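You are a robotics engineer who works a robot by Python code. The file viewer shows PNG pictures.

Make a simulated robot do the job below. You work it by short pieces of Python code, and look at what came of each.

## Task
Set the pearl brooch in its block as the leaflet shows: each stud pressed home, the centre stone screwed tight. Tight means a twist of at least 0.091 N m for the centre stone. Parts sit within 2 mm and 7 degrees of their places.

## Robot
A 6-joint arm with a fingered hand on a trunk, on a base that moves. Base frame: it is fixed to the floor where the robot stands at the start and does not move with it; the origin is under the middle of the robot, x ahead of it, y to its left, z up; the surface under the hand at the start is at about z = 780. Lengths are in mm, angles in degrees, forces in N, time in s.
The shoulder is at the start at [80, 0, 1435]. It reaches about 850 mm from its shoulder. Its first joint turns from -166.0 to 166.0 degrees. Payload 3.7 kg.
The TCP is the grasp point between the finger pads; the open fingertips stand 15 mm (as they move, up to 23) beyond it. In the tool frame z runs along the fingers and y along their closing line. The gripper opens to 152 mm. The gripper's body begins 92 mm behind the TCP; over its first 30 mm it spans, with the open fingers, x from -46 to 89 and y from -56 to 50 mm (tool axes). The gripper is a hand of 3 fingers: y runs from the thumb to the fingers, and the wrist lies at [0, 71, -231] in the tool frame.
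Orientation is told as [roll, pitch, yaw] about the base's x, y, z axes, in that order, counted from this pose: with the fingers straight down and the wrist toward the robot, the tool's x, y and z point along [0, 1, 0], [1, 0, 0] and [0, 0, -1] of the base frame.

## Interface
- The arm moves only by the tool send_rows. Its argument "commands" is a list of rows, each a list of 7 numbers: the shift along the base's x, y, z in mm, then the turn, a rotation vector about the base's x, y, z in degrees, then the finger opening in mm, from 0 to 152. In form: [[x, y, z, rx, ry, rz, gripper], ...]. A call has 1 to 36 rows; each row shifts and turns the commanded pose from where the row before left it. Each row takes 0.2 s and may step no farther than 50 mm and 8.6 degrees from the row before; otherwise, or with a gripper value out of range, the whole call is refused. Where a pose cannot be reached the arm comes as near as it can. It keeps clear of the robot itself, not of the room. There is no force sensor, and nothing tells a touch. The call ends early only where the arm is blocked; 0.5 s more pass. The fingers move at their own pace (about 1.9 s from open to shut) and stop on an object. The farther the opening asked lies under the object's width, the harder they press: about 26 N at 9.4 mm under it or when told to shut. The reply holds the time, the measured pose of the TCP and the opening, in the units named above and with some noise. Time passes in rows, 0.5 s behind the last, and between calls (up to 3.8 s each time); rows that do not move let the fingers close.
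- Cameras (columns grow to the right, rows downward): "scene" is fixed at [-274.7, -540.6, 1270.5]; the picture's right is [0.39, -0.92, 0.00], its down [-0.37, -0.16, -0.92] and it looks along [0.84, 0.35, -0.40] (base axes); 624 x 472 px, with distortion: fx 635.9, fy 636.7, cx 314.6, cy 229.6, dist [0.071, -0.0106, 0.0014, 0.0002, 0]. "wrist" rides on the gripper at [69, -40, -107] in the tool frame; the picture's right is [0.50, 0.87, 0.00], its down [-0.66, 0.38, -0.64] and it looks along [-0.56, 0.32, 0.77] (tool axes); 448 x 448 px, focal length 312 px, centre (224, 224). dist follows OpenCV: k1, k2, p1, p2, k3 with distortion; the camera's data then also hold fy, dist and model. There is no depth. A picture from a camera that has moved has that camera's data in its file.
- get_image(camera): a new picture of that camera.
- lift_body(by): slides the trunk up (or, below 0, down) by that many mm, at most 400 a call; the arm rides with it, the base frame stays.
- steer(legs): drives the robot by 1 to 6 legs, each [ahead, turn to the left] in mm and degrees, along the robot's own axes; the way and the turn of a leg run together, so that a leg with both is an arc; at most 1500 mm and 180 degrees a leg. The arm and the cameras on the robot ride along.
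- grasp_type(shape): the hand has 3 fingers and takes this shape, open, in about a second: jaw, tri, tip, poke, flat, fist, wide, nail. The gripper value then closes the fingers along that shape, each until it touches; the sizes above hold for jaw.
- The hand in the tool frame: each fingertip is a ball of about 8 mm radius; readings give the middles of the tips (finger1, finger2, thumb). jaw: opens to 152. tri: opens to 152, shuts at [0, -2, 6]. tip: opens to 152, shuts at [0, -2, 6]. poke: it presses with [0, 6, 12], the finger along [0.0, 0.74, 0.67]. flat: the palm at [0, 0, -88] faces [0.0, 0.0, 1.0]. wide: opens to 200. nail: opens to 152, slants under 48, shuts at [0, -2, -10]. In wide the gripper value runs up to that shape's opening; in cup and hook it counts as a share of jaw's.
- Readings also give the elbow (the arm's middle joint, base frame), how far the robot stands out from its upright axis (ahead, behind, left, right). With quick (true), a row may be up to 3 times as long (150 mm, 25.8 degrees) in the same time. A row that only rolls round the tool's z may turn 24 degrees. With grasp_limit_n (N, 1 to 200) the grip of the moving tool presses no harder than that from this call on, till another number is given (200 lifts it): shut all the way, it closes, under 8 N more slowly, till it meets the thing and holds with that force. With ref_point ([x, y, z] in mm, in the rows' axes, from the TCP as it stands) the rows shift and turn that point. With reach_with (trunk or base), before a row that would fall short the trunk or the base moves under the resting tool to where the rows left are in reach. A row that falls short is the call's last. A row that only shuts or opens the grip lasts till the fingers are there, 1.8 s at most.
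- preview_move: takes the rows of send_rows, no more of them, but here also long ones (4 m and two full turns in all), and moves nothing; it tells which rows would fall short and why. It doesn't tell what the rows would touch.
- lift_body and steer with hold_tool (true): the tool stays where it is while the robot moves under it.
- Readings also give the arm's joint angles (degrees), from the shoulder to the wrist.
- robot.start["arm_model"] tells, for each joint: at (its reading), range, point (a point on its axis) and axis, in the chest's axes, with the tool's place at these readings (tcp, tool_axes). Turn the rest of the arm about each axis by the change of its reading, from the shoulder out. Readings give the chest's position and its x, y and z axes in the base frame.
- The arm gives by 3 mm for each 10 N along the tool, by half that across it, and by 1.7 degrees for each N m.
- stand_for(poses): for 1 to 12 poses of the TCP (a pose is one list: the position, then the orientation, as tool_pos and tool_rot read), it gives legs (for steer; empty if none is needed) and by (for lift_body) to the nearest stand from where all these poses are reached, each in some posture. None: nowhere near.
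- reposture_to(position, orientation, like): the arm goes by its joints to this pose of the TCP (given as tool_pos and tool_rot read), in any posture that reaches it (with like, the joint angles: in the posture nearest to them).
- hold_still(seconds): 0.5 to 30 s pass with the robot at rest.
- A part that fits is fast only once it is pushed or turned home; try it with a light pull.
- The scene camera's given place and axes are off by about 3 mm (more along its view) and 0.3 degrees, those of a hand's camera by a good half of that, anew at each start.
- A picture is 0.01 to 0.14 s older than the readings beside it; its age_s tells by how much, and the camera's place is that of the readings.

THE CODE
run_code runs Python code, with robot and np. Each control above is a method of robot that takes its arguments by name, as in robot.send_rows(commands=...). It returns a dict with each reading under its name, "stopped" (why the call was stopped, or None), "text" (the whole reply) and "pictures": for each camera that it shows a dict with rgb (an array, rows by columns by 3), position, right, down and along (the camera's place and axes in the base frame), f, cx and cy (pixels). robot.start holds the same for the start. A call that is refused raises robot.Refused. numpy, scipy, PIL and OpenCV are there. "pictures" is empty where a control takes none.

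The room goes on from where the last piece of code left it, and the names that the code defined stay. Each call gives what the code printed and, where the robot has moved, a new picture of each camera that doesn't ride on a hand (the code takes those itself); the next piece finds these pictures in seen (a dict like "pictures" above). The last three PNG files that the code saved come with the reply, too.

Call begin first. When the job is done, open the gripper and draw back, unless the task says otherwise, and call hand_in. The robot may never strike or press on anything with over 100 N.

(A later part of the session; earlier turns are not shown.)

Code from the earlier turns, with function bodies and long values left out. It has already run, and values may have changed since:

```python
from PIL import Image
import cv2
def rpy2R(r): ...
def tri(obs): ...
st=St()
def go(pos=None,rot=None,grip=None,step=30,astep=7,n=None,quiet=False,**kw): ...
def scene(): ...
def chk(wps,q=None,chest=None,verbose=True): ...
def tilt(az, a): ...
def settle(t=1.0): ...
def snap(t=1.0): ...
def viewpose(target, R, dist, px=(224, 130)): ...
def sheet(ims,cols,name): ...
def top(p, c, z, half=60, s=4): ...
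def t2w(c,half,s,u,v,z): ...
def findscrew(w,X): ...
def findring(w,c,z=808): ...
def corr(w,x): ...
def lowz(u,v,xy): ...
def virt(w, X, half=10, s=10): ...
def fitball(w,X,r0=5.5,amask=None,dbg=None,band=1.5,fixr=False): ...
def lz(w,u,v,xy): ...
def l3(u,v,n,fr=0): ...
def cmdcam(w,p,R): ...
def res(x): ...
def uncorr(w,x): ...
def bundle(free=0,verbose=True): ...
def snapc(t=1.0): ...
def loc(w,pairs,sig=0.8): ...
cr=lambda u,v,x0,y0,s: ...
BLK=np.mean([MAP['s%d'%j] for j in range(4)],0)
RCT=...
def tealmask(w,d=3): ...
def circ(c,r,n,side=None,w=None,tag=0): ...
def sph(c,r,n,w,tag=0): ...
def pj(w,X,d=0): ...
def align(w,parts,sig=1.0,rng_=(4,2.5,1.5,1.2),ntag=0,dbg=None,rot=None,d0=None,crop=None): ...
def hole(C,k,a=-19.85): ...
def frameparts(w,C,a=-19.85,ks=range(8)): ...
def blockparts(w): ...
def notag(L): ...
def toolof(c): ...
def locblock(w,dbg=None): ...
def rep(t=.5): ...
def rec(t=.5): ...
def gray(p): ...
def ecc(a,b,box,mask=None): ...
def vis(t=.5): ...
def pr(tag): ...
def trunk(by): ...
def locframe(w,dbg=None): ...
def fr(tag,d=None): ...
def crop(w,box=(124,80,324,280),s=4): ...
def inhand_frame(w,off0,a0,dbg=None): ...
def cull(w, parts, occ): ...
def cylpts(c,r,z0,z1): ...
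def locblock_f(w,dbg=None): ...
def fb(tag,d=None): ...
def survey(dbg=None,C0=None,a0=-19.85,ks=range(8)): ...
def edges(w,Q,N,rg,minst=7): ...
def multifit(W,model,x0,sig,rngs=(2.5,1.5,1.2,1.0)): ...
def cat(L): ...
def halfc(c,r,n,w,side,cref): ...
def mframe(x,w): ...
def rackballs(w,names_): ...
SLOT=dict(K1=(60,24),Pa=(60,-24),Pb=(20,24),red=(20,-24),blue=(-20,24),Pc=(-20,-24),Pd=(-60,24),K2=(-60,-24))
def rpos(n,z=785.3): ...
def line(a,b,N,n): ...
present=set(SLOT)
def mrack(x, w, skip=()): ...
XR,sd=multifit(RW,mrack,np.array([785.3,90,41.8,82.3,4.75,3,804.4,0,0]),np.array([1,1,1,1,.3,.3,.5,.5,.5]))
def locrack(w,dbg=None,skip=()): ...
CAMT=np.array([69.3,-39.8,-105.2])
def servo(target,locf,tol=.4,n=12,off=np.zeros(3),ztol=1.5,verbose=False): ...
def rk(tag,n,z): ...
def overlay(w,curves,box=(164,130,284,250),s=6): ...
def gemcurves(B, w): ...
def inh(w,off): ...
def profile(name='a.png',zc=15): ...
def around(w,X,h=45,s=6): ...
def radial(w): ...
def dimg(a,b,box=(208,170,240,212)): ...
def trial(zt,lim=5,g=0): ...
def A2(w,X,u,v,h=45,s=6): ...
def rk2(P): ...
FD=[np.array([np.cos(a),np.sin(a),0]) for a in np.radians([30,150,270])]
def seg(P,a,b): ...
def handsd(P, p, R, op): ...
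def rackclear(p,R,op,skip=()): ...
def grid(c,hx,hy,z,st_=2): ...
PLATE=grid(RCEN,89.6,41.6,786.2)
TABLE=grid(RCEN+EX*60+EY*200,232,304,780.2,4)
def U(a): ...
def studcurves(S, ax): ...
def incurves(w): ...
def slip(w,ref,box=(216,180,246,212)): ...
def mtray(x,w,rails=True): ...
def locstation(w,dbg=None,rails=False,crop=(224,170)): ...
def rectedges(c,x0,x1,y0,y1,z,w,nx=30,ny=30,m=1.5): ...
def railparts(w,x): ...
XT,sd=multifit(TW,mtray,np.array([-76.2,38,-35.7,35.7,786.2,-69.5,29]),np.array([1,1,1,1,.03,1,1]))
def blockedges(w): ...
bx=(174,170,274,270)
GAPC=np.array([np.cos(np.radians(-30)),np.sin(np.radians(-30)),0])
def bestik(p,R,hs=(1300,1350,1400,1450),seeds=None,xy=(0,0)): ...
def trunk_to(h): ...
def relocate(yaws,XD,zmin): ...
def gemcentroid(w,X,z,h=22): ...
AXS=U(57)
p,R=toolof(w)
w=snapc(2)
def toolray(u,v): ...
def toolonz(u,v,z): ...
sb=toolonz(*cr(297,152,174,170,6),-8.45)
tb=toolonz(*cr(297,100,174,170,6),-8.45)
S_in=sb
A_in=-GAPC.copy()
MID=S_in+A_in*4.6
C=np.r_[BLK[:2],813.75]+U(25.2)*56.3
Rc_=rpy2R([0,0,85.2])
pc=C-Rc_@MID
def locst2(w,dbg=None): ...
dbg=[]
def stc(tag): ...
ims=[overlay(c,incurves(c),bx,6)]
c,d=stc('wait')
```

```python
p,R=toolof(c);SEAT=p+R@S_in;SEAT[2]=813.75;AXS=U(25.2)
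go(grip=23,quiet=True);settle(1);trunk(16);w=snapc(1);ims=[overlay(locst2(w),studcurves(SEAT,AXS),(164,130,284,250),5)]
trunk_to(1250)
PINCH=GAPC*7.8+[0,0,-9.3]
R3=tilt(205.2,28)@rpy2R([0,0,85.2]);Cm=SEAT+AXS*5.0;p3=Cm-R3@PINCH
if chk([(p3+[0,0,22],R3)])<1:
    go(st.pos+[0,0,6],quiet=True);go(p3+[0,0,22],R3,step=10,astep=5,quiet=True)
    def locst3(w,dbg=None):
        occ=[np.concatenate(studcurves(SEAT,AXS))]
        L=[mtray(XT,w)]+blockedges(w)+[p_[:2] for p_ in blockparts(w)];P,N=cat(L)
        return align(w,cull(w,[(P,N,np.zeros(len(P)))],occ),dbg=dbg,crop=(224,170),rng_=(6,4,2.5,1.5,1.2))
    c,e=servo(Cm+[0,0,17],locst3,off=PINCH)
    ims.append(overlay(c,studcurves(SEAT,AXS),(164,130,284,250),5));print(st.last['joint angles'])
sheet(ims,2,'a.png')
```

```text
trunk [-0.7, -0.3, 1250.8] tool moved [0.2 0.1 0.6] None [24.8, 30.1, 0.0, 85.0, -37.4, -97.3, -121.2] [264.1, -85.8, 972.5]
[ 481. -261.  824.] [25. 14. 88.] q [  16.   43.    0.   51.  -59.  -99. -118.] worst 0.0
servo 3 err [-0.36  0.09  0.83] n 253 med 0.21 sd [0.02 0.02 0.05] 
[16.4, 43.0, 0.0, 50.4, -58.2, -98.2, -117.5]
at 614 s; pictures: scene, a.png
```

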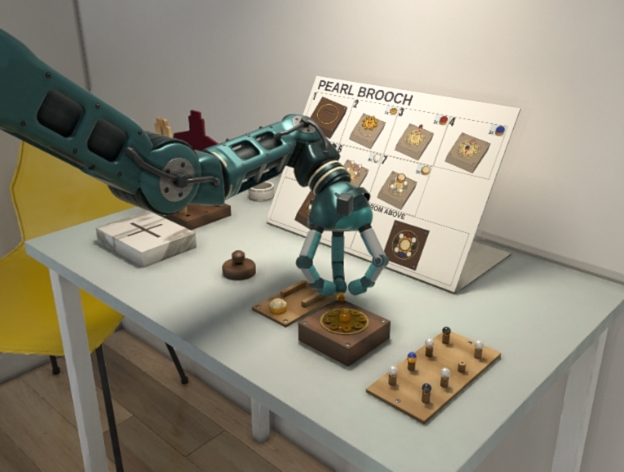

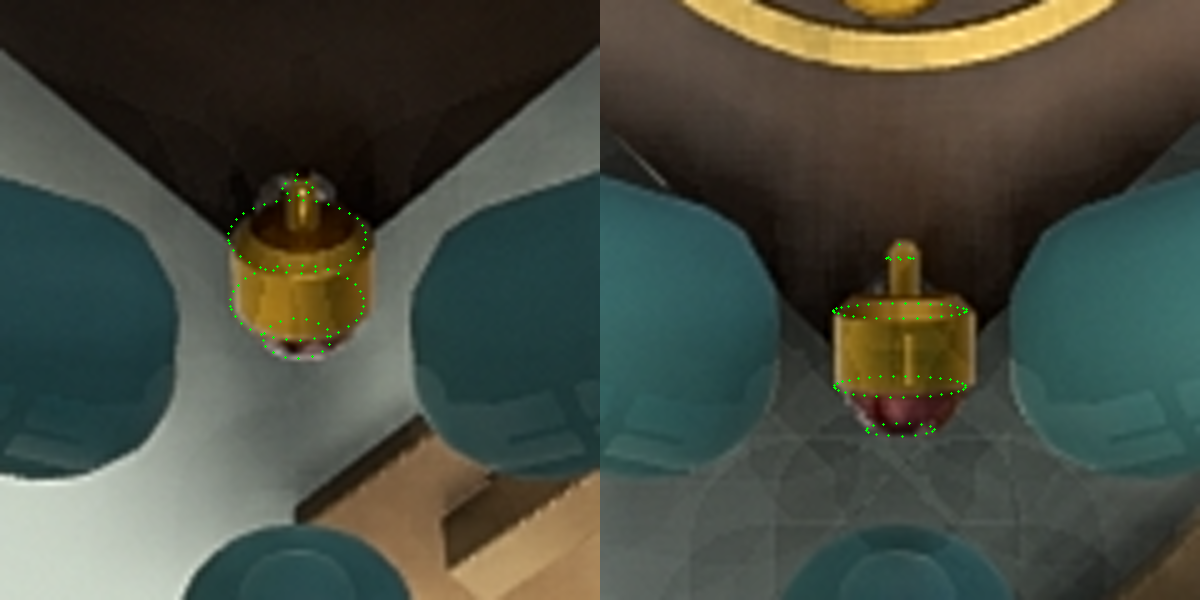

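```python
SEAT=SEAT+U(115.2)*.4
def s3(tag):
    c=locst3(snapc(.5));p,R=toolof(c);d=p+R@PINCH-Cm;print(tag,d,p-st.pos,c['op'],radial(c),c['tips'][:,2]);return c,d
go(grip=19.5,quiet=True)
trunk(-9);c,d=s3('a');trunk(-(d[2]-3));c,d=s3('b');trunk(-d[2]);c,d=s3('c')
p,R=toolof(c);S_in=R.T@(SEAT-p);A_in=R.T@AXS;print(S_in,A_in)
ims=[overlay(c,incurves(c),bx,6)]
go(grip=7,grasp_limit_n=5,quiet=True);settle(1);c,d=s3('closed');ims.append(overlay(c,incurves(c),bx,6))
trunk(3);w=snapc(2);ims.append(overlay(w,incurves(w),bx,6));print(w['op'],radial(w))
sheet(ims,3,'a.png')
```

```text
a [ 0.53 -0.13  6.97] [ 0.34  1.15 -0.77] 19.7 [18.43 17.55 17.9 ] [-10.3  -9.7  -9.8]
b [ 0.45 -0.14  2.92] [ 0.27  1.14 -0.85] 19.7 [18.43 17.55 17.9 ] [-10.3  -9.7  -9.8]
c [ 0.48 -0.15  0.63] [ 0.31  1.12 -0.22] 19.7 [18.43 17.55 17.9 ] [-10.3  -9.7  -9.8]
[10.98 -5.5  -6.24] [-0.77  0.44 -0.46]
closed [ 0.73 -0.09  0.95] [0.57 1.17 0.11] 12.4 [14.32 10.14 14.  ] [-10.6 -11.2 -11.3]
10.3 [14.61  9.88 13.9 ]
at 624 s; pictures: scene, a.png
```

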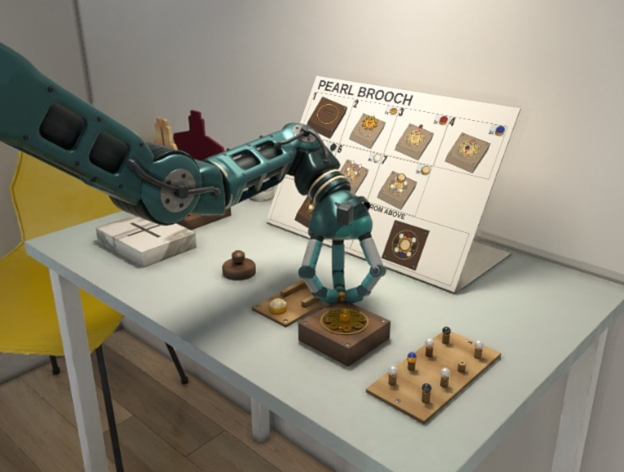

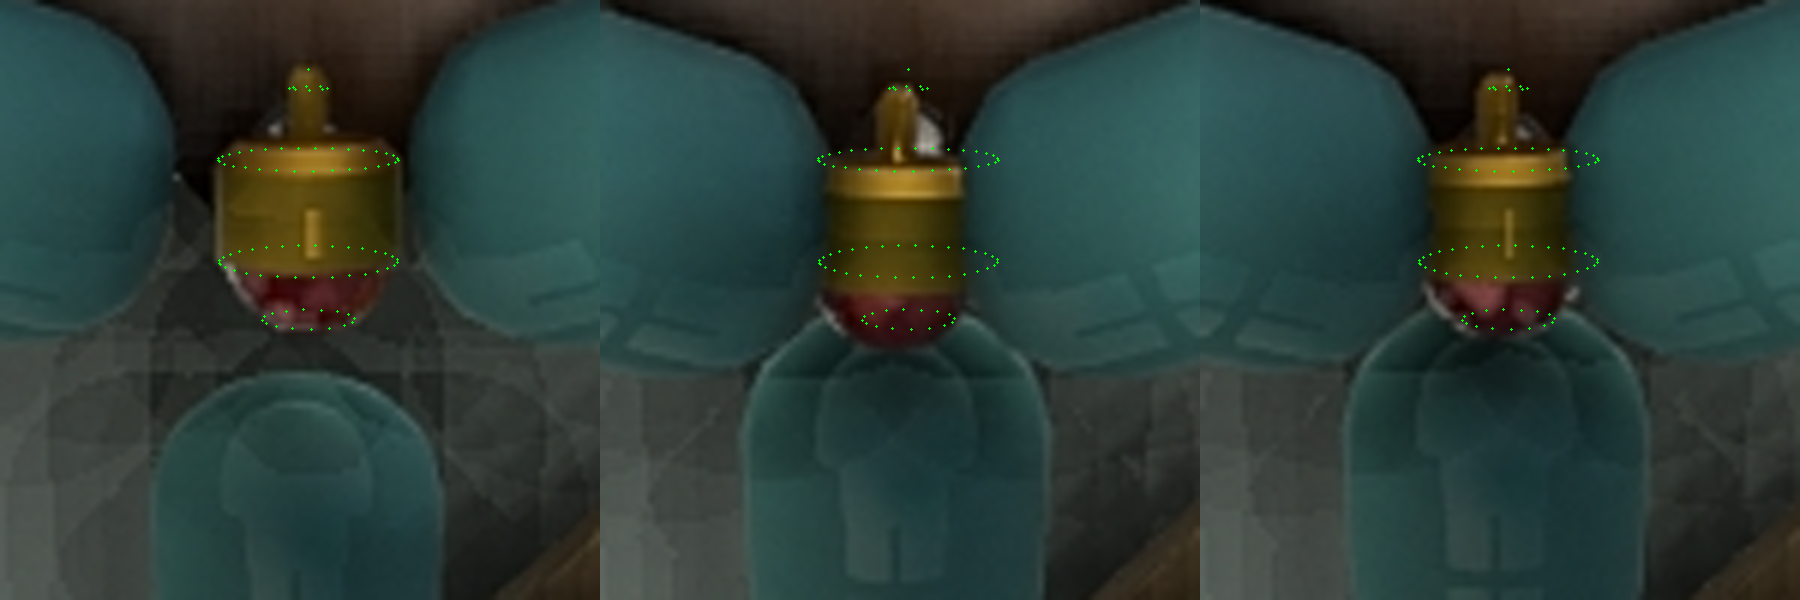

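```python
def shift_in(P,du,dv):
    Y=(P-CAMT)@RCT;return P+RCT[:,0]*du*Y[2]/312.45+RCT[:,1]*dv*Y[2]/312.45
S_in=shift_in(S_in,-1.85,.85);Wn=w
for d in [(3,0,0),(-3,3,0),(0,-3,0)]: go(st.pos+d,n=4,quiet=True)
w=snapc(3);d=ecc(gray(Wn),gray(w),(212,178,236,226));print('creep px',d)
TIP=S_in-A_in*3.2
R4=tilt(354,50)@rpy2R([0,0,54]);print('axis',R4@A_in)
HOLE=rpos('red',798.0);p4=HOLE-R4@TIP;print(p4,p4+R4@CAMT)
# nail-shape clearance
def handsd_nail(P,p,R,rad):
    Q=(np.atleast_2d(P)-p)@R;out=[]
    for d,r_ in zip(FD,rad):
        F=np.c_[Q@d,Q@np.cross([0,0,1],d),Q[:,2]]
        j0=np.array([r_+2,0,-8]);j1=np.array([r_+22,0,-14]);j2=np.array([r_*.7+47,0,-43]);j3=np.array([38,0,-100.])
        out.append(np.minimum.reduce([seg(F,j0,j1)-10,seg(F,j1,j2)-9.5,seg(F,j2,j3)-12]))
    out.append(np.linalg.norm(Q-(CAMT-RCT[:,2]*12),axis=1)-22)
    out.append(np.maximum(np.hypot(Q[:,0],Q[:,1])-54,np.abs(Q[:,2]+118)-28))
    return np.array(out).T
for az in(168,174,180):
    R_=tilt(az+180,50)@rpy2R([0,0,az-120]);p_=HOLE-[0,0,3]-R_@TIP
    print(az,{n:round(handsd_nail(rpos(n,804.5),p_,R_,(17,17,17)).min()-6,1) for n in present},handsd_nail(PLATE,p_,R_,(17,17,17)).min(0),handsd_nail(TABLE,p_,R_,(17,17,17)).min(0))
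chk([(st.pos+[0,0,35],st.R),([470,-380,845],[0,0,70]),([440,-440,850],tilt(354,25)@rpy2R([0,0,54])),(p4+[0,0,30],R4)])
```

```text
creep px [-0.78  0.33]
axis [ 0.21 -0.02  0.98]
[ 423.67 -451.19  806.18] [ 292.46 -437.22  812.58]
168 {'blue': np.float64(-11.1), 'K2': np.float64(12.2), 'Pd': np.float64(13.5), 'Pb': np.float64(6.6), 'Pa': np.float64(11.8), 'Pc': np.float64(24.3), 'K1': np.float64(36.0)} [ 1.07 26.69  4.29  8.66 23.9 ] [ 7.12 32.71  7.13  7.46 28.7 ]
174 {'blue': np.float64(-5.3), 'K2': np.float64(13.4), 'Pd': np.float64(12.1), 'Pb': np.float64(9.9), 'Pa': np.float64(12.4), 'Pc': np.float64(20.3), 'K1': np.float64(35.6)} [ 1.04 26.68  4.24 10.   23.79] [ 7.2  32.7   7.13  7.42 28.36]
180 {'blue': np.float64(-0.1), 'K2': np.float64(15.3), 'Pd': np.float64(11.6), 'Pb': np.float64(12.9), 'Pa': np.float64(13.2), 'Pc': np.float64(16.2), 'K1': np.float64(34.3)} [ 1.07 26.68  4.15 15.75 24.43] [ 7.06 32.74  7.17  7.4  28.42]
[ 481. -262.  841.] [25. 14. 88.] q [  16.   43.    0.   58.  -60. -102. -124.] worst 0.0
[ 470. -380.  845.] [-0.  0. 70.] q [  37.   44.    0.   67.  -38.  -95. -116.] worst 0.0
[ 440. -440.  850.] [-22. -12.  56.] q [  51.   36.    0.   81.  -22.  -91. -103.] worst 0.0
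[ 424. -451.  836.] [-46. -23.  64.] q [  62.   24.    0.   90.    0.  -71. -101.] worst 0.0
at 630 s; pictures: scene
```

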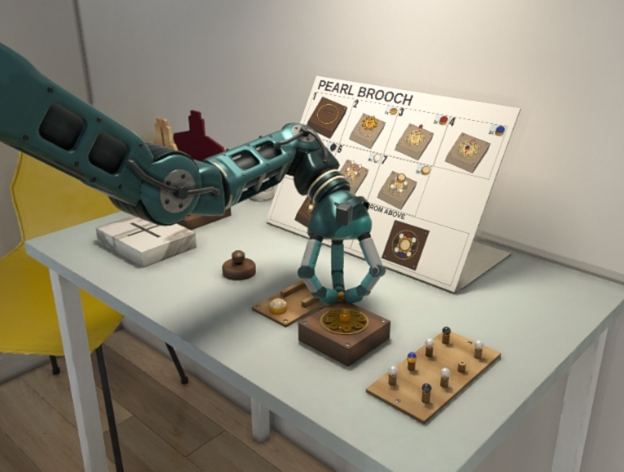

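```python
ims=[overlay(x,incurves(x),bx,6) for x in (Wn,w)]
az=187;R4=tilt(az+180,50)@rpy2R([0,0,az-120]);p4=HOLE-R4@TIP;p_=p4-[0,0,3]
print({n:round(handsd_nail(rpos(n,804.5),p_,R4,(17,17,17)).min()-6,1) for n in present},handsd_nail(TABLE,p_,R4,(17,17,17)).min(0))
trunk(30);w=snapc(1);ims.append(overlay(w,incurves(w),bx,6));print(w['op'],radial(w));sheet(ims,3,'a.png')
```

```text
{'blue': np.float64(5.6), 'K2': np.float64(11.1), 'Pd': np.float64(12.3), 'Pb': np.float64(16.0), 'Pa': np.float64(14.5), 'Pc': np.float64(11.4), 'K1': np.float64(32.9)} [ 7.12 32.71  7.17  7.42 28.61]
10.8 [13.27  9.88 13.9 ]
at 632 s; pictures: scene, a.png
```

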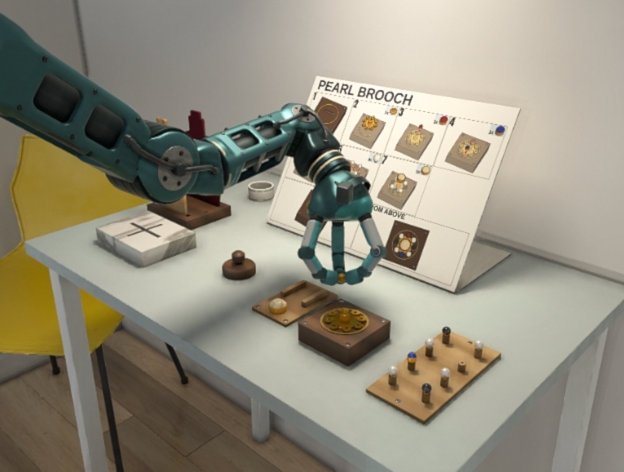

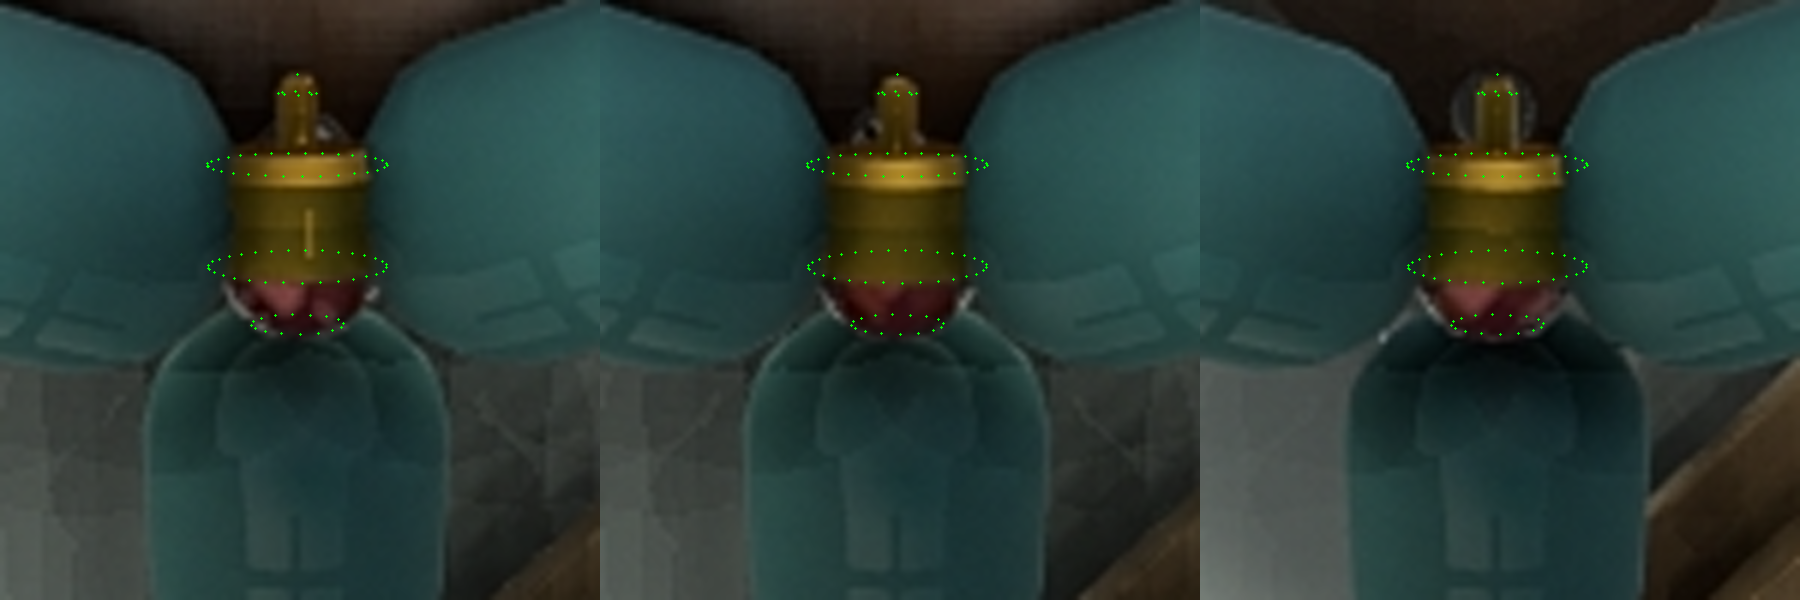

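```python
wp=[([490,-340,848],[0,0,75]),([445,-430,850],tilt(7,25)@rpy2R([0,0,67])),(p4+[0,0,35],R4)]
if chk(wp)<1:
    for p_,r_ in wp: go(p_,r_,step=10,astep=4,quiet=True)
    go(p4+[0,0,15],step=5,quiet=True)
    w=snapc(1);dbg=[];c=locrack(w,dbg);p,R=toolof(c);print(c['shift'],c['n'],c['med'],c['sd'],p+R@TIP-HOLE,st.last['joint angles'],st.last['elbow'])
    P,N=mrack(XR,c);im=overlay(c,[P]+incurves(c),(64,100,384,300),5);Image.fromarray(im).save('a.png')
```

```text
[ 490. -340.  848.] [ 0.  0. 75.] q [  32.   40.    0.   68.  -38.  -94. -115.] worst 0.0
[ 445. -430.  850.] [-22. -12.  69.] q [  52.   35.    0.   79.  -15.  -83. -114.] worst 0.0
[ 424. -448.  841.] [-46. -23.  77.] q [  66.   27.    0.   80.   12.  -66. -118.] worst 0.0
[0.12 0.31 0.1 ] 180 0.27536297602859683 [0.11 0.06 0.05] [-0.31 -0.35 15.13] [65.8, 26.5, 0.0, 75.6, 13.0, -62.0, -119.3] [154.3, -164.0, 975.9]
at 641 s; pictures: scene, a.png
```

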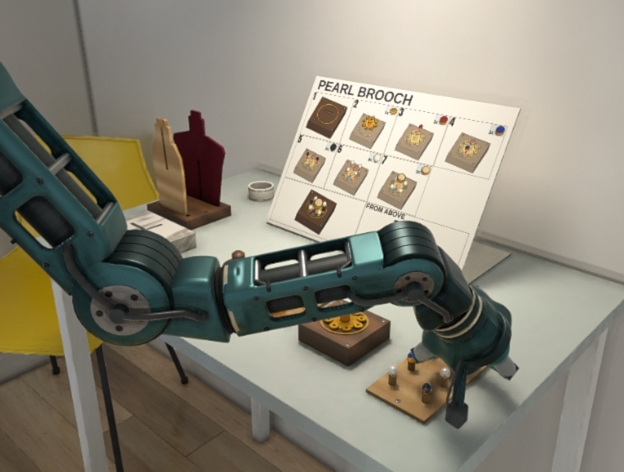

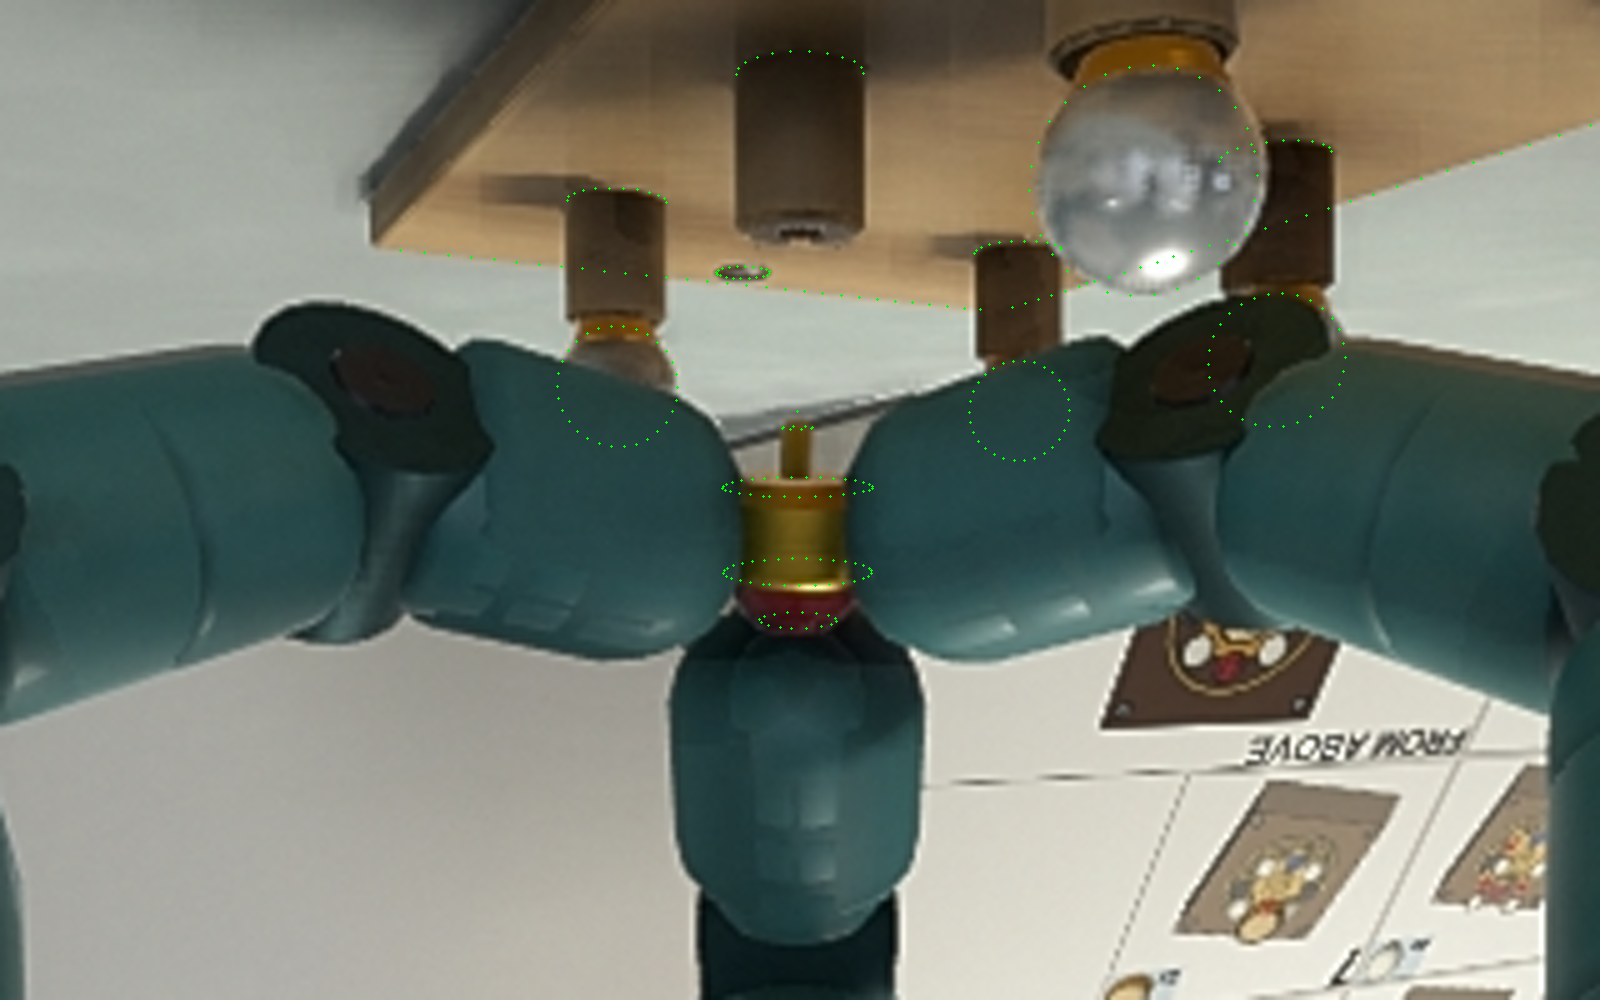

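```python
moved={'Pb','Pc'}
def mrack2(w):
    global present
    keep=present;present=keep-moved
    P,N=mrack(XR,w);present=keep;L=[(P,N)]
    for n in SLOT:
        b=rpos(n,786.2);d=b-w['position'];el=np.arctan2(-d[2],np.hypot(*d[:2]));d[2]=0;d/=np.linalg.norm(d);s=np.cross(d,[0,0,1.])
        if el<np.radians(50):
            for sg in(1,-1):
                Pp=np.linspace(b+s*sg*4.86+[0,0,1.5],b+s*sg*4.86+[0,0,10],8);L.append((Pp,np.tile(s*sg+[0,0,1e-6],(8,1))))
        if n not in present: L.append(halfc(rpos(n,798),4.86,12,w,1,rpos(n)))
    return cat(L)
def locrack(w,dbg=None,occ=()):
    P,N=mrack2(w);parts=[(P,N,np.zeros(len(P)))]
    if len(occ): parts=cull(w,parts,occ)
    return align(w,parts,dbg=dbg,crop=(224,170),rng_=(5,3,2,1.5,1.2))
go(st.pos+[0,0,-11],step=3,quiet=True)
c,e=servo(HOLE+[0,0,4],locrack,off=TIP,tol=.35)
def ins(tag):
    c=locrack(snapc(.5));p,R=toolof(c);d=p+R@TIP-HOLE;print(tag,d,p-st.pos,c['op'],radial(c),c['sd']);return c,d
bx2=(184,140,264,230);ims=[]
c,d=ins('hover');ims.append(overlay(c,incurves(c)+[circ(HOLE,1.65,12)[0]],bx2,7))
trunk(-(d[2]-1.5));c,d=ins('near');ims.append(overlay(c,incurves(c)+[circ(HOLE,1.65,12)[0]],bx2,7))
trunk(-2);c,d=ins('in');ims.append(overlay(c,incurves(c)+[circ(HOLE,1.65,12)[0]],bx2,7))
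sheet(ims,3,'a.png')
```

```text
servo 1 err [ 0.21 -0.22  0.88] n 210 med 0.3 sd [0.08 0.04 0.03] 
hover [-0.24  0.16  3.18] [-0.22  0.16 -0.86] 10.7 [13.27  8.51 13.9 ] [0.06 0.03 0.03]
near [-0.32 -0.04  1.6 ] [-0.31 -0.04 -0.74] 10.7 [13.27  8.51 13.9 ] [0.06 0.03 0.03]
in [-0.34 -0.05 -0.43] [-0.33 -0.04 -0.76] 10.7 [13.27  8.51 13.9 ] [0.09 0.04 0.03]
at 646 s; pictures: scene, a.png
```

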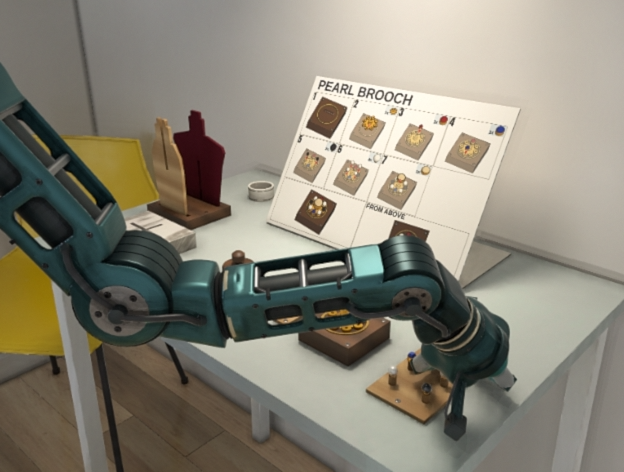

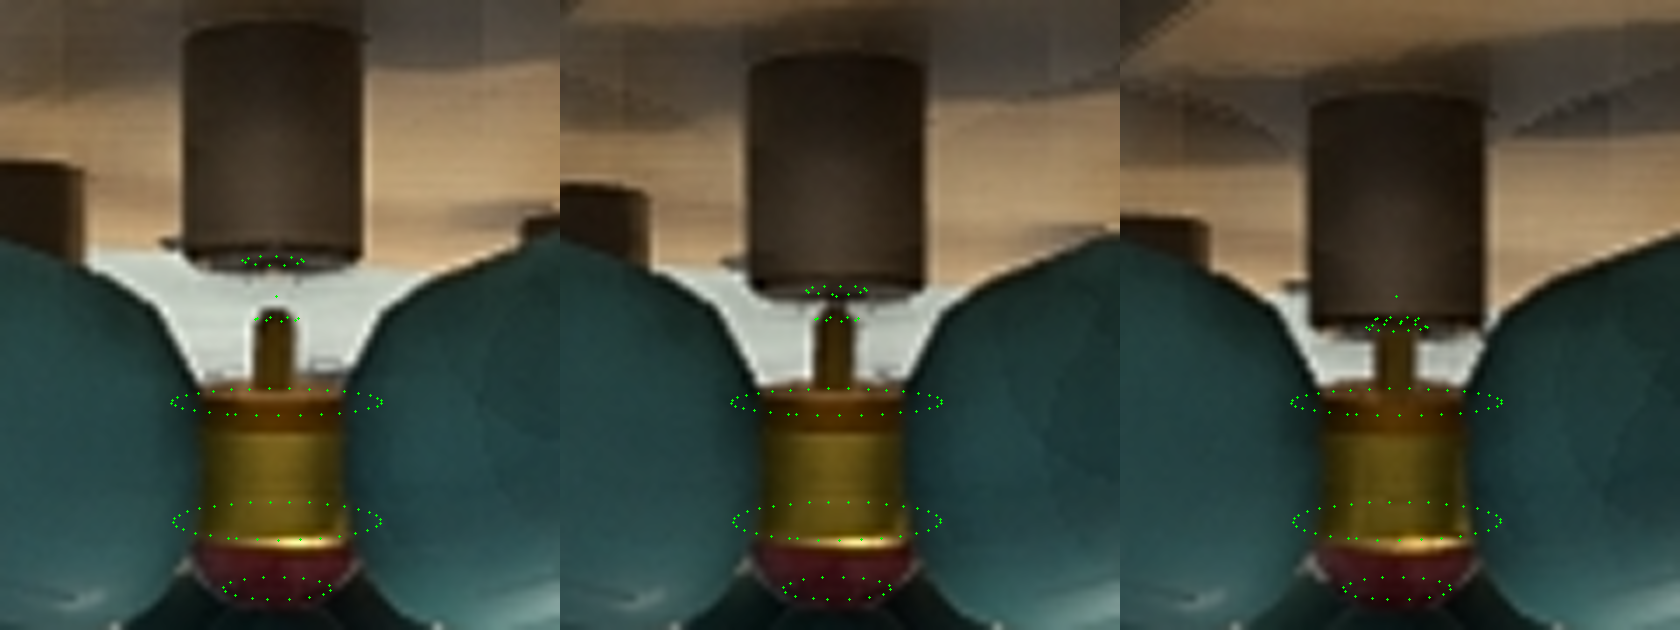

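```python
ims=[]
trunk(-1.5);c,d=ins('in2');ims.append(overlay(c,incurves(c)+[circ(HOLE,1.65,12)[0]],bx2,7))
trunk(-1.3);c,d=ins('in3');ims.append(overlay(c,incurves(c)+[circ(HOLE,1.65,12)[0]],bx2,7))
sheet(ims,2,'a.png')
```

```text
in2 [-0.52 -0.09 -1.57] [-0.51 -0.11 -0.4 ] 10.7 [13.27  8.51 13.9 ] [0.07 0.04 0.03]
in3 [-0.76 -0.11 -2.62] [-0.75 -0.11 -0.15] 10.8 [13.27  8.51 14.3 ] [0.08 0.05 0.03]
at 649 s; pictures: scene, a.png
```

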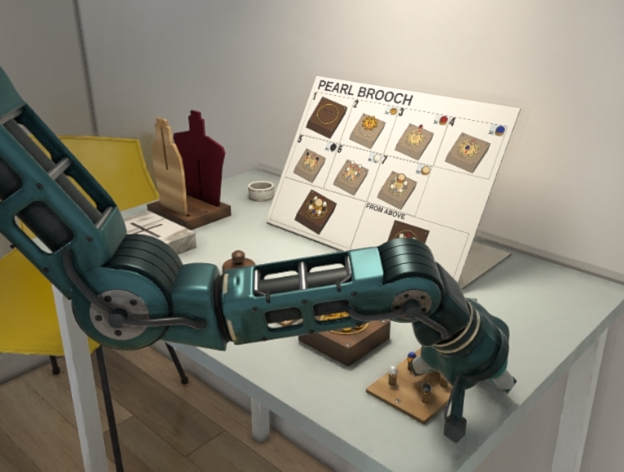

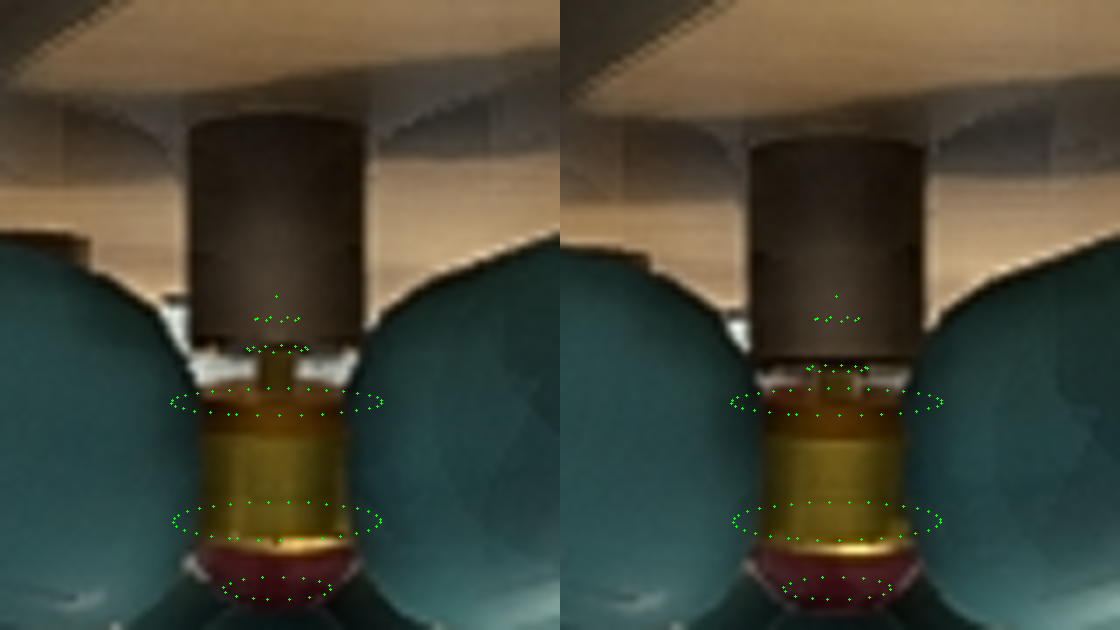

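```python
ims=[]
go(grip=16,quiet=True);settle(1);c,d=ins('open');ims.append(overlay(c,gemcurves(HOLE,c),bx2,7))
go(grip=21,quiet=True);trunk(16);c,d=ins('up');ims.append(overlay(c,gemcurves(HOLE,c),(184,110,264,200),7))
sheet(ims,2,'a.png')
```

```text
open [-0.4  -0.14 -3.05] [-0.4  -0.14 -0.58] 14.3 [15.94 10.51 15.92] [0.07 0.04 0.03]
up [-0.8  -0.1  12.77] [-0.8  -0.1  -0.75] 21.0 [18.49 18.61 19.2 ] [0.05 0.03 0.03]
at 653 s; pictures: scene, a.png
```

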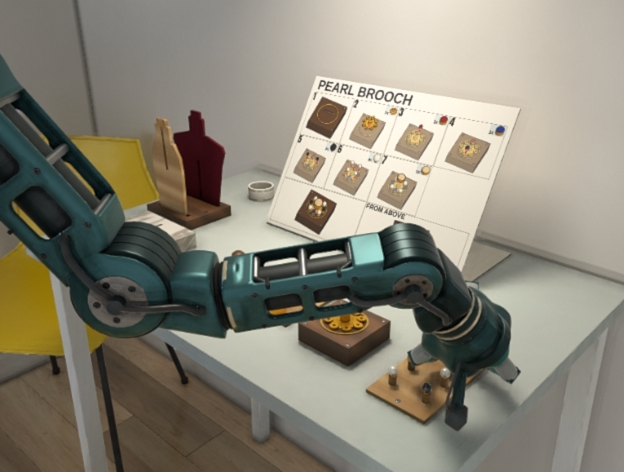

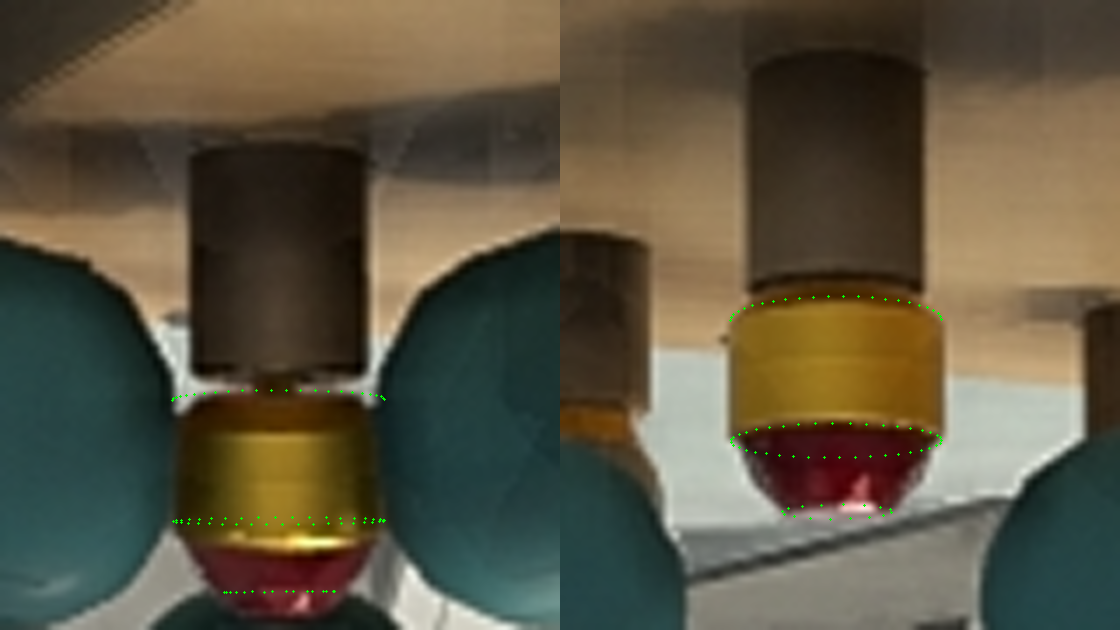

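```python
present.add('red')
trunk(25);go([425,-420,860],tilt(7,20)@rpy2R([0,0,75]),quiet=True)
X=rpos('Pb',804.5);go(X+[0,0,45],[0,0,85],grip=22,quiet=True);go(X+[0,0,15],quiet=True)
c,e=servo(X+[0,0,13],locrack)
ims=[]
def trial2(zt,lim=5,g=4):
    w=snapc(.5);p,R=toolof(locrack(w));trunk(X[2]+zt-p[2]);c0=locrack(snapc(.5));p0_,R=toolof(c0);o0=R.T@(X-p0_)
    go(grip=g,grasp_limit_n=lim,quiet=True);settle(1);c=locrack(snapc(.5));p,R=toolof(c);o=R.T@(X-p)
    print('ball in tool',o0,o,'open',c['op'],'radial',radial(c),'tipz',c['tips'][:,2])
    trunk(2);w2_=snapc(3);print('   lifted: open',w2_['op'],radial(w2_))
    ims.extend([overlay(x,[sph(inh(x,o),5.92,40,x)[0]],(184,170,264,260),4) for x in(c,w2_)])
    trunk(-2);go(grip=22,quiet=True)
for zt in [-10,-7.5,-5,-3,-1]: trial2(zt)
sheet(ims[0::2]+ims[1::2],5,'a.png')
```

```text
servo 2 err [ 0.17  0.33 -0.26] n 197 med 0.19 sd [0.03 0.03 0.06] 
ball in tool [ 0.25  0.51 -9.55] [ -0.14   0.52 -10.04] open 9.3 radial [12.35 12.25 11.8 ] tipz [-10.1 -11.5 -11. ]
   lifted: open 8.7 [11.54 12.25 12.8 ]
ball in tool [ 0.01  0.8  -7.39] [ 0.05  0.79 -7.5 ] open 8.8 radial [12.8  10.88 11.41] tipz [-10.9 -10.9 -11. ]
   lifted: open 8.8 [12.8  10.88 11.41]
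ball in tool [ 0.05  0.86 -5.32] [ 0.01  0.73 -5.48] open 7.1 radial [10.98 11.08 10.7 ] tipz [-10.3 -10.  -11.2]
   lifted: open 7.1 [10.98 11.08 10.7 ]
ball in tool [ 0.09  0.91 -3.17] [ 0.08  0.72 -3.1 ] open 9.1 radial [11.93 11.01 12.5 ] tipz [-11.4 -10.9 -10.9]
   lifted: open 8.9 [11.93 11.01 12.5 ]
ball in tool [-0.17  0.42 -1.16] [-0.16  0.27 -1.05] open 5.9 radial [11.41 11.37 12.3 ] tipz [-10.1  -9.9 -10.1]
   lifted: open 5.8 [11.41 11.37 12.3 ]
at 709 s; pictures: scene, a.png
```

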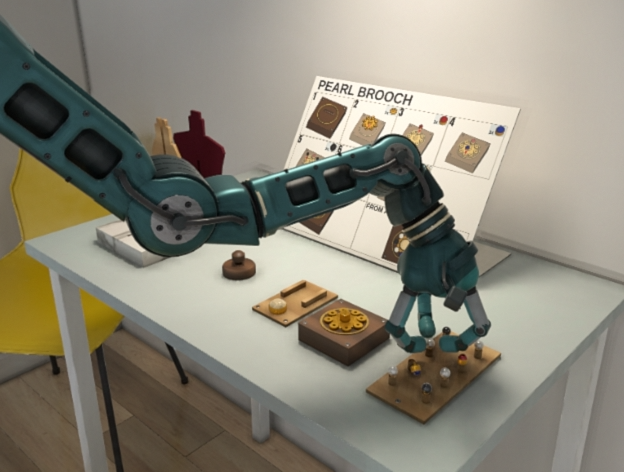

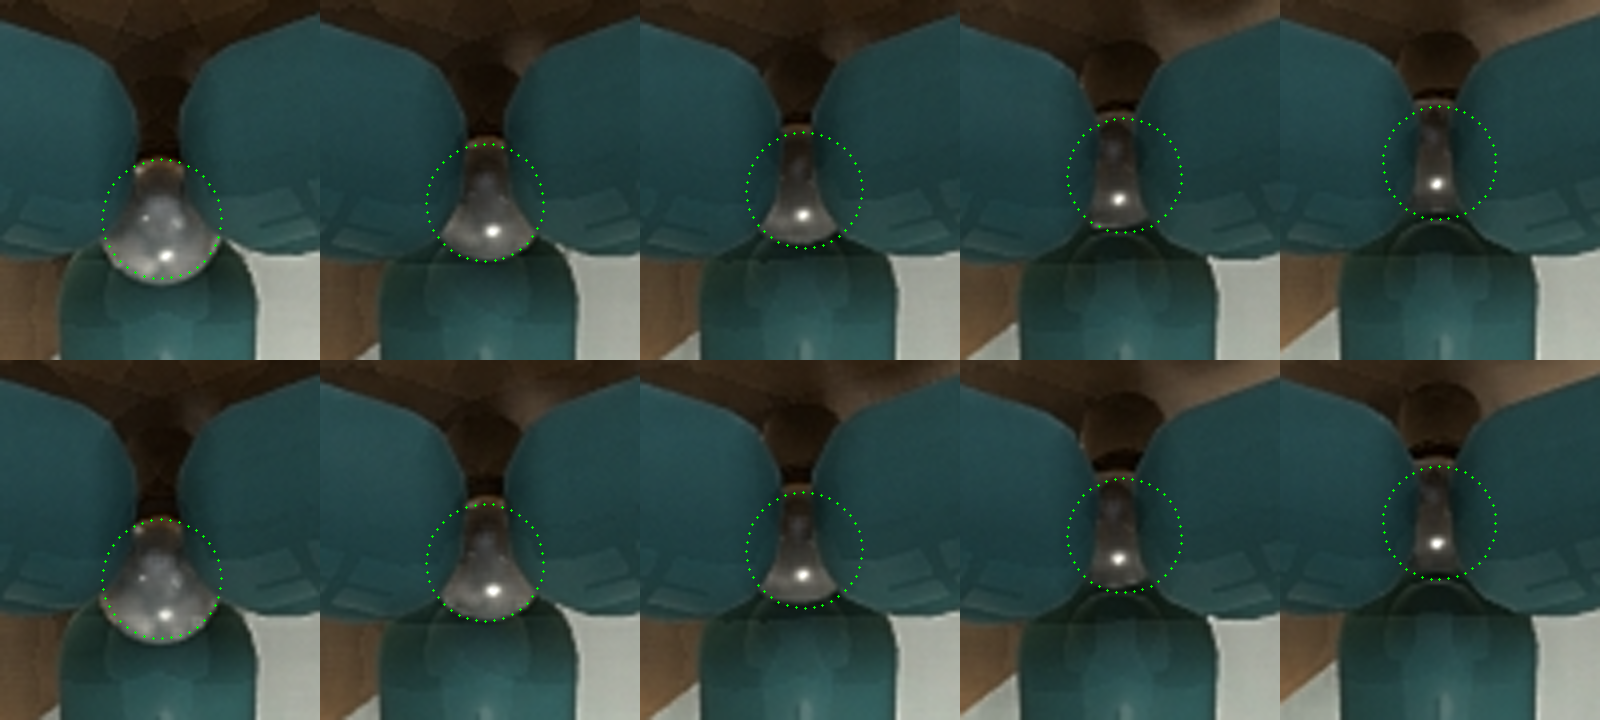

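```python
s=scene();im0=cv2.resize(np.asarray(s['rgb'])[330:400,380:450],None,fx=8,fy=8,interpolation=cv2.INTER_CUBIC)
trunk(35);go(grip=45,quiet=True)
XB=rpos('blue',803);R=rpy2R([0,0,85]);p=viewpose(XB,R,150,(224,150));p[2]=max(p[2],835);go(p,R,quiet=True)
c=locrack(snapc(1));u,v=pj(c,XB[None])[0].astype(int)
s=scene();im1=cv2.resize(np.asarray(s['rgb'])[330:400,380:450],None,fx=8,fy=8,interpolation=cv2.INTER_CUBIC)
sheet([im0,im1,overlay(c,gemcurves(rpos('blue',798),c),(u-35,v-35,u+35,v+35),8)],3,'a.png')
```

```text
at 713 s; pictures: scene, a.png
```

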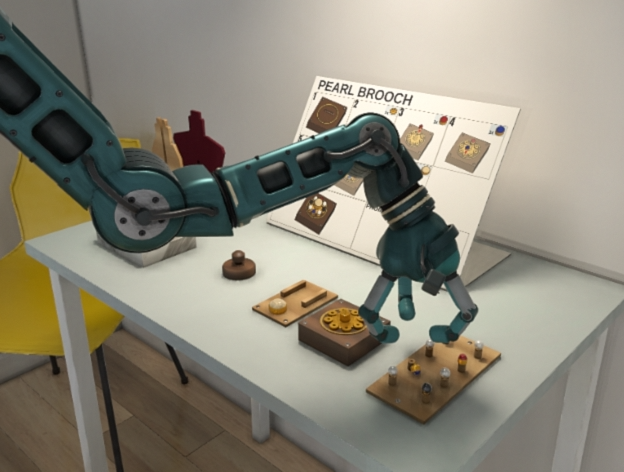

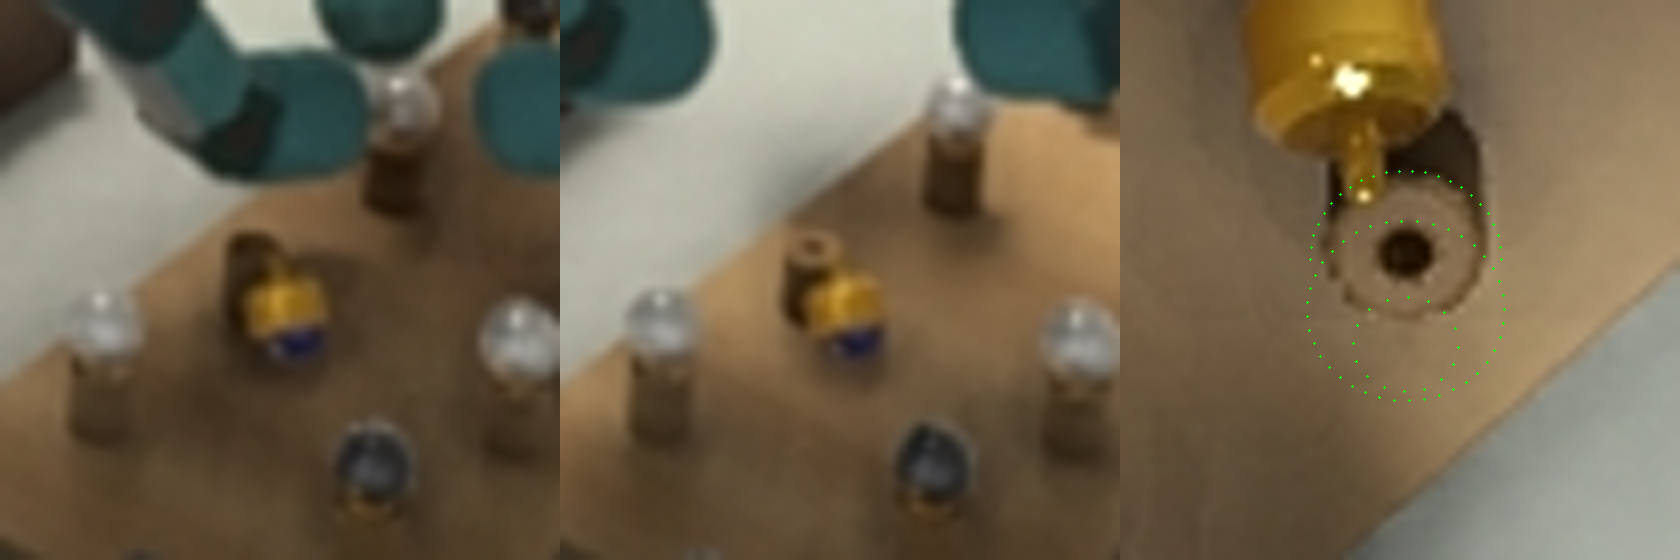

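```python
present.discard('blue')
XD=rpos('blue',793)+U(212)*12;DV=[]
go(st.pos+[0,0,20],quiet=True)
for yaw,t,az in [(50,0,0),(120,0,0),(122,30,62)]:
    R=tilt(az,t)@rpy2R([0,0,yaw]);p=viewpose(XD,R,165,(224,150))
    allp=np.array([rpos(n,804.5) for n in SLOT])
    while min(handsd_nail(allp,p,R,(31,31,31)).min()-6,handsd_nail(TABLE,p,R,(31,31,31)).min(),handsd_nail(np.r_[grid(BLK,45,45,808),[[*BLK[:2],827]]],p,R,(31,31,31)).min())<10: p[2]+=3
    if chk([(p,R)],verbose=False)>1: print('skip');continue
    go(p+[0,0,10],R,quiet=True);go(p,quiet=True);c=locrack(snapc(1));DV.append(c);print(p,c['shift'],c['med'])
sheet([around(w,XD) for w in DV],3,'a.png')
```

```text
[ 384.45 -398.19  833.43] [ 0.19 -0.64 -0.74] 0.21128521562917926
[ 381.47 -392.42  833.43] [ 0.04  0.36 -0.69] 0.18792602094936167
skip
at 721 s; pictures: scene, a.png
```

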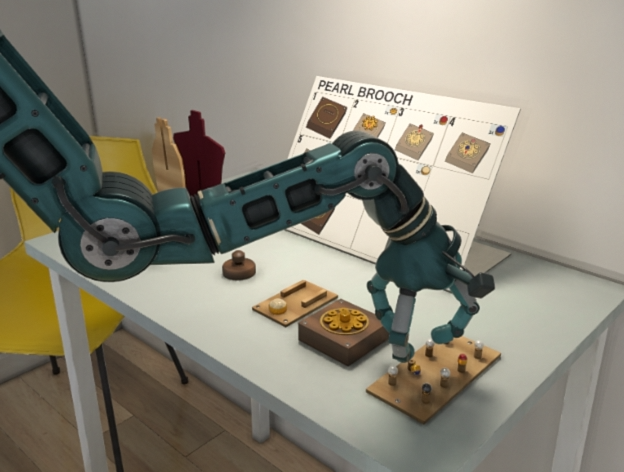

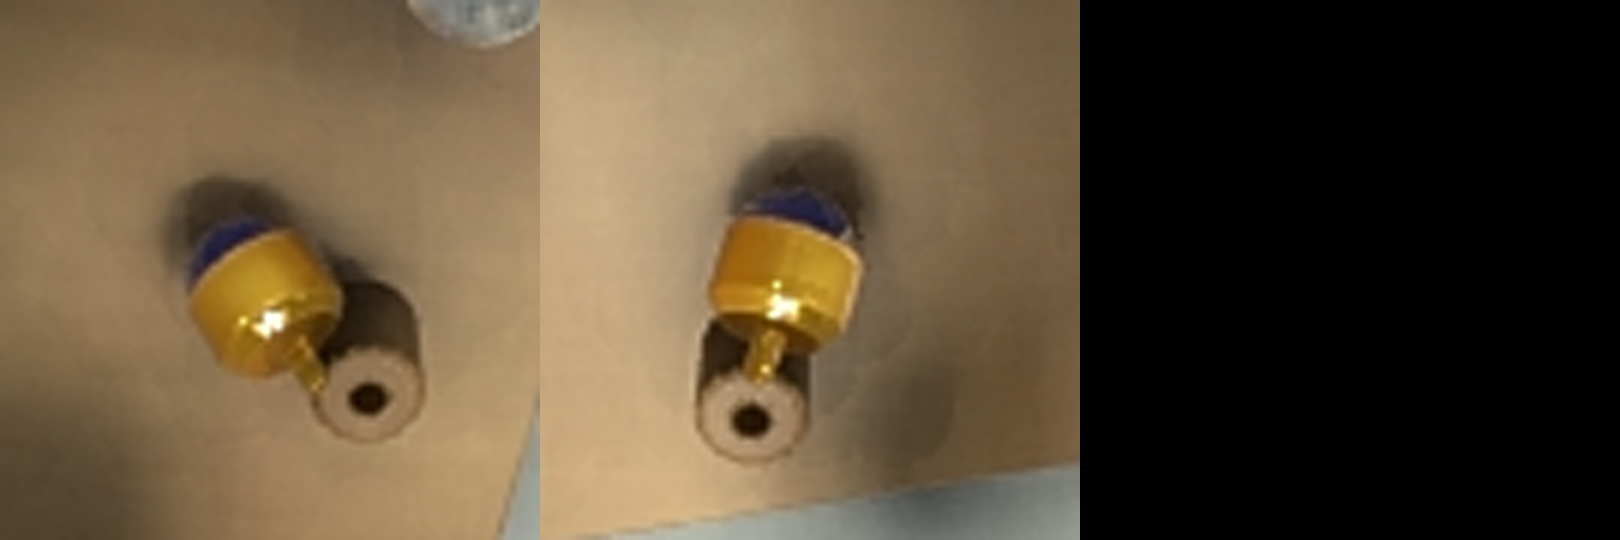

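```python
tip,e1=tri([A2(DV[0],XD,314,380),A2(DV[1],XD,221,372)]);seat,e2=tri([A2(DV[0],XD,297,336),A2(DV[1],XD,230,328)])
print(tip,e1,seat,e2,(seat-tip),rk2(seat))
def mstud(x,w):
    # silhouette-ish rims of a gem stud: x = seat xyz, azimuth, elevation of the pin->head axis
    ax=np.array([np.cos(np.radians(x[4]))*np.cos(np.radians(x[3])),np.cos(np.radians(x[4]))*np.sin(np.radians(x[3])),np.sin(np.radians(x[4]))]);return x[:3],ax
for el in(-30,-38,-46):
    S,ax=mstud(np.r_[seat,232,el],None);print(el,(S+ax*7.9)[2]-5.75*np.cos(np.radians(el)),(S+ax*11.75)[2]-3*np.cos(np.radians(el)))
S,ax=mstud(np.r_[seat,232,-37],None)
ims=[]
for w in DV:
    u,v=pj(w,XD[None])[0].astype(int);ims.append(overlay(w,studcurves(S,ax),(u-35,v-35,u+35,v+35),10))
sheet(ims,2,'a.png')
```

```text
[ 385.51 -395.21  799.63] [0.11, 0.11] [ 384.   -396.25  794.9 ] [0.1, 0.1] [-1.5  -1.05 -4.74] [-22.96  17.43]
-30 785.967880052434 786.4244499128413
-38 785.5027386358832 785.2994715282979
-46 785.22045607138 784.3613083588384
at 721 s; pictures: a.png
```

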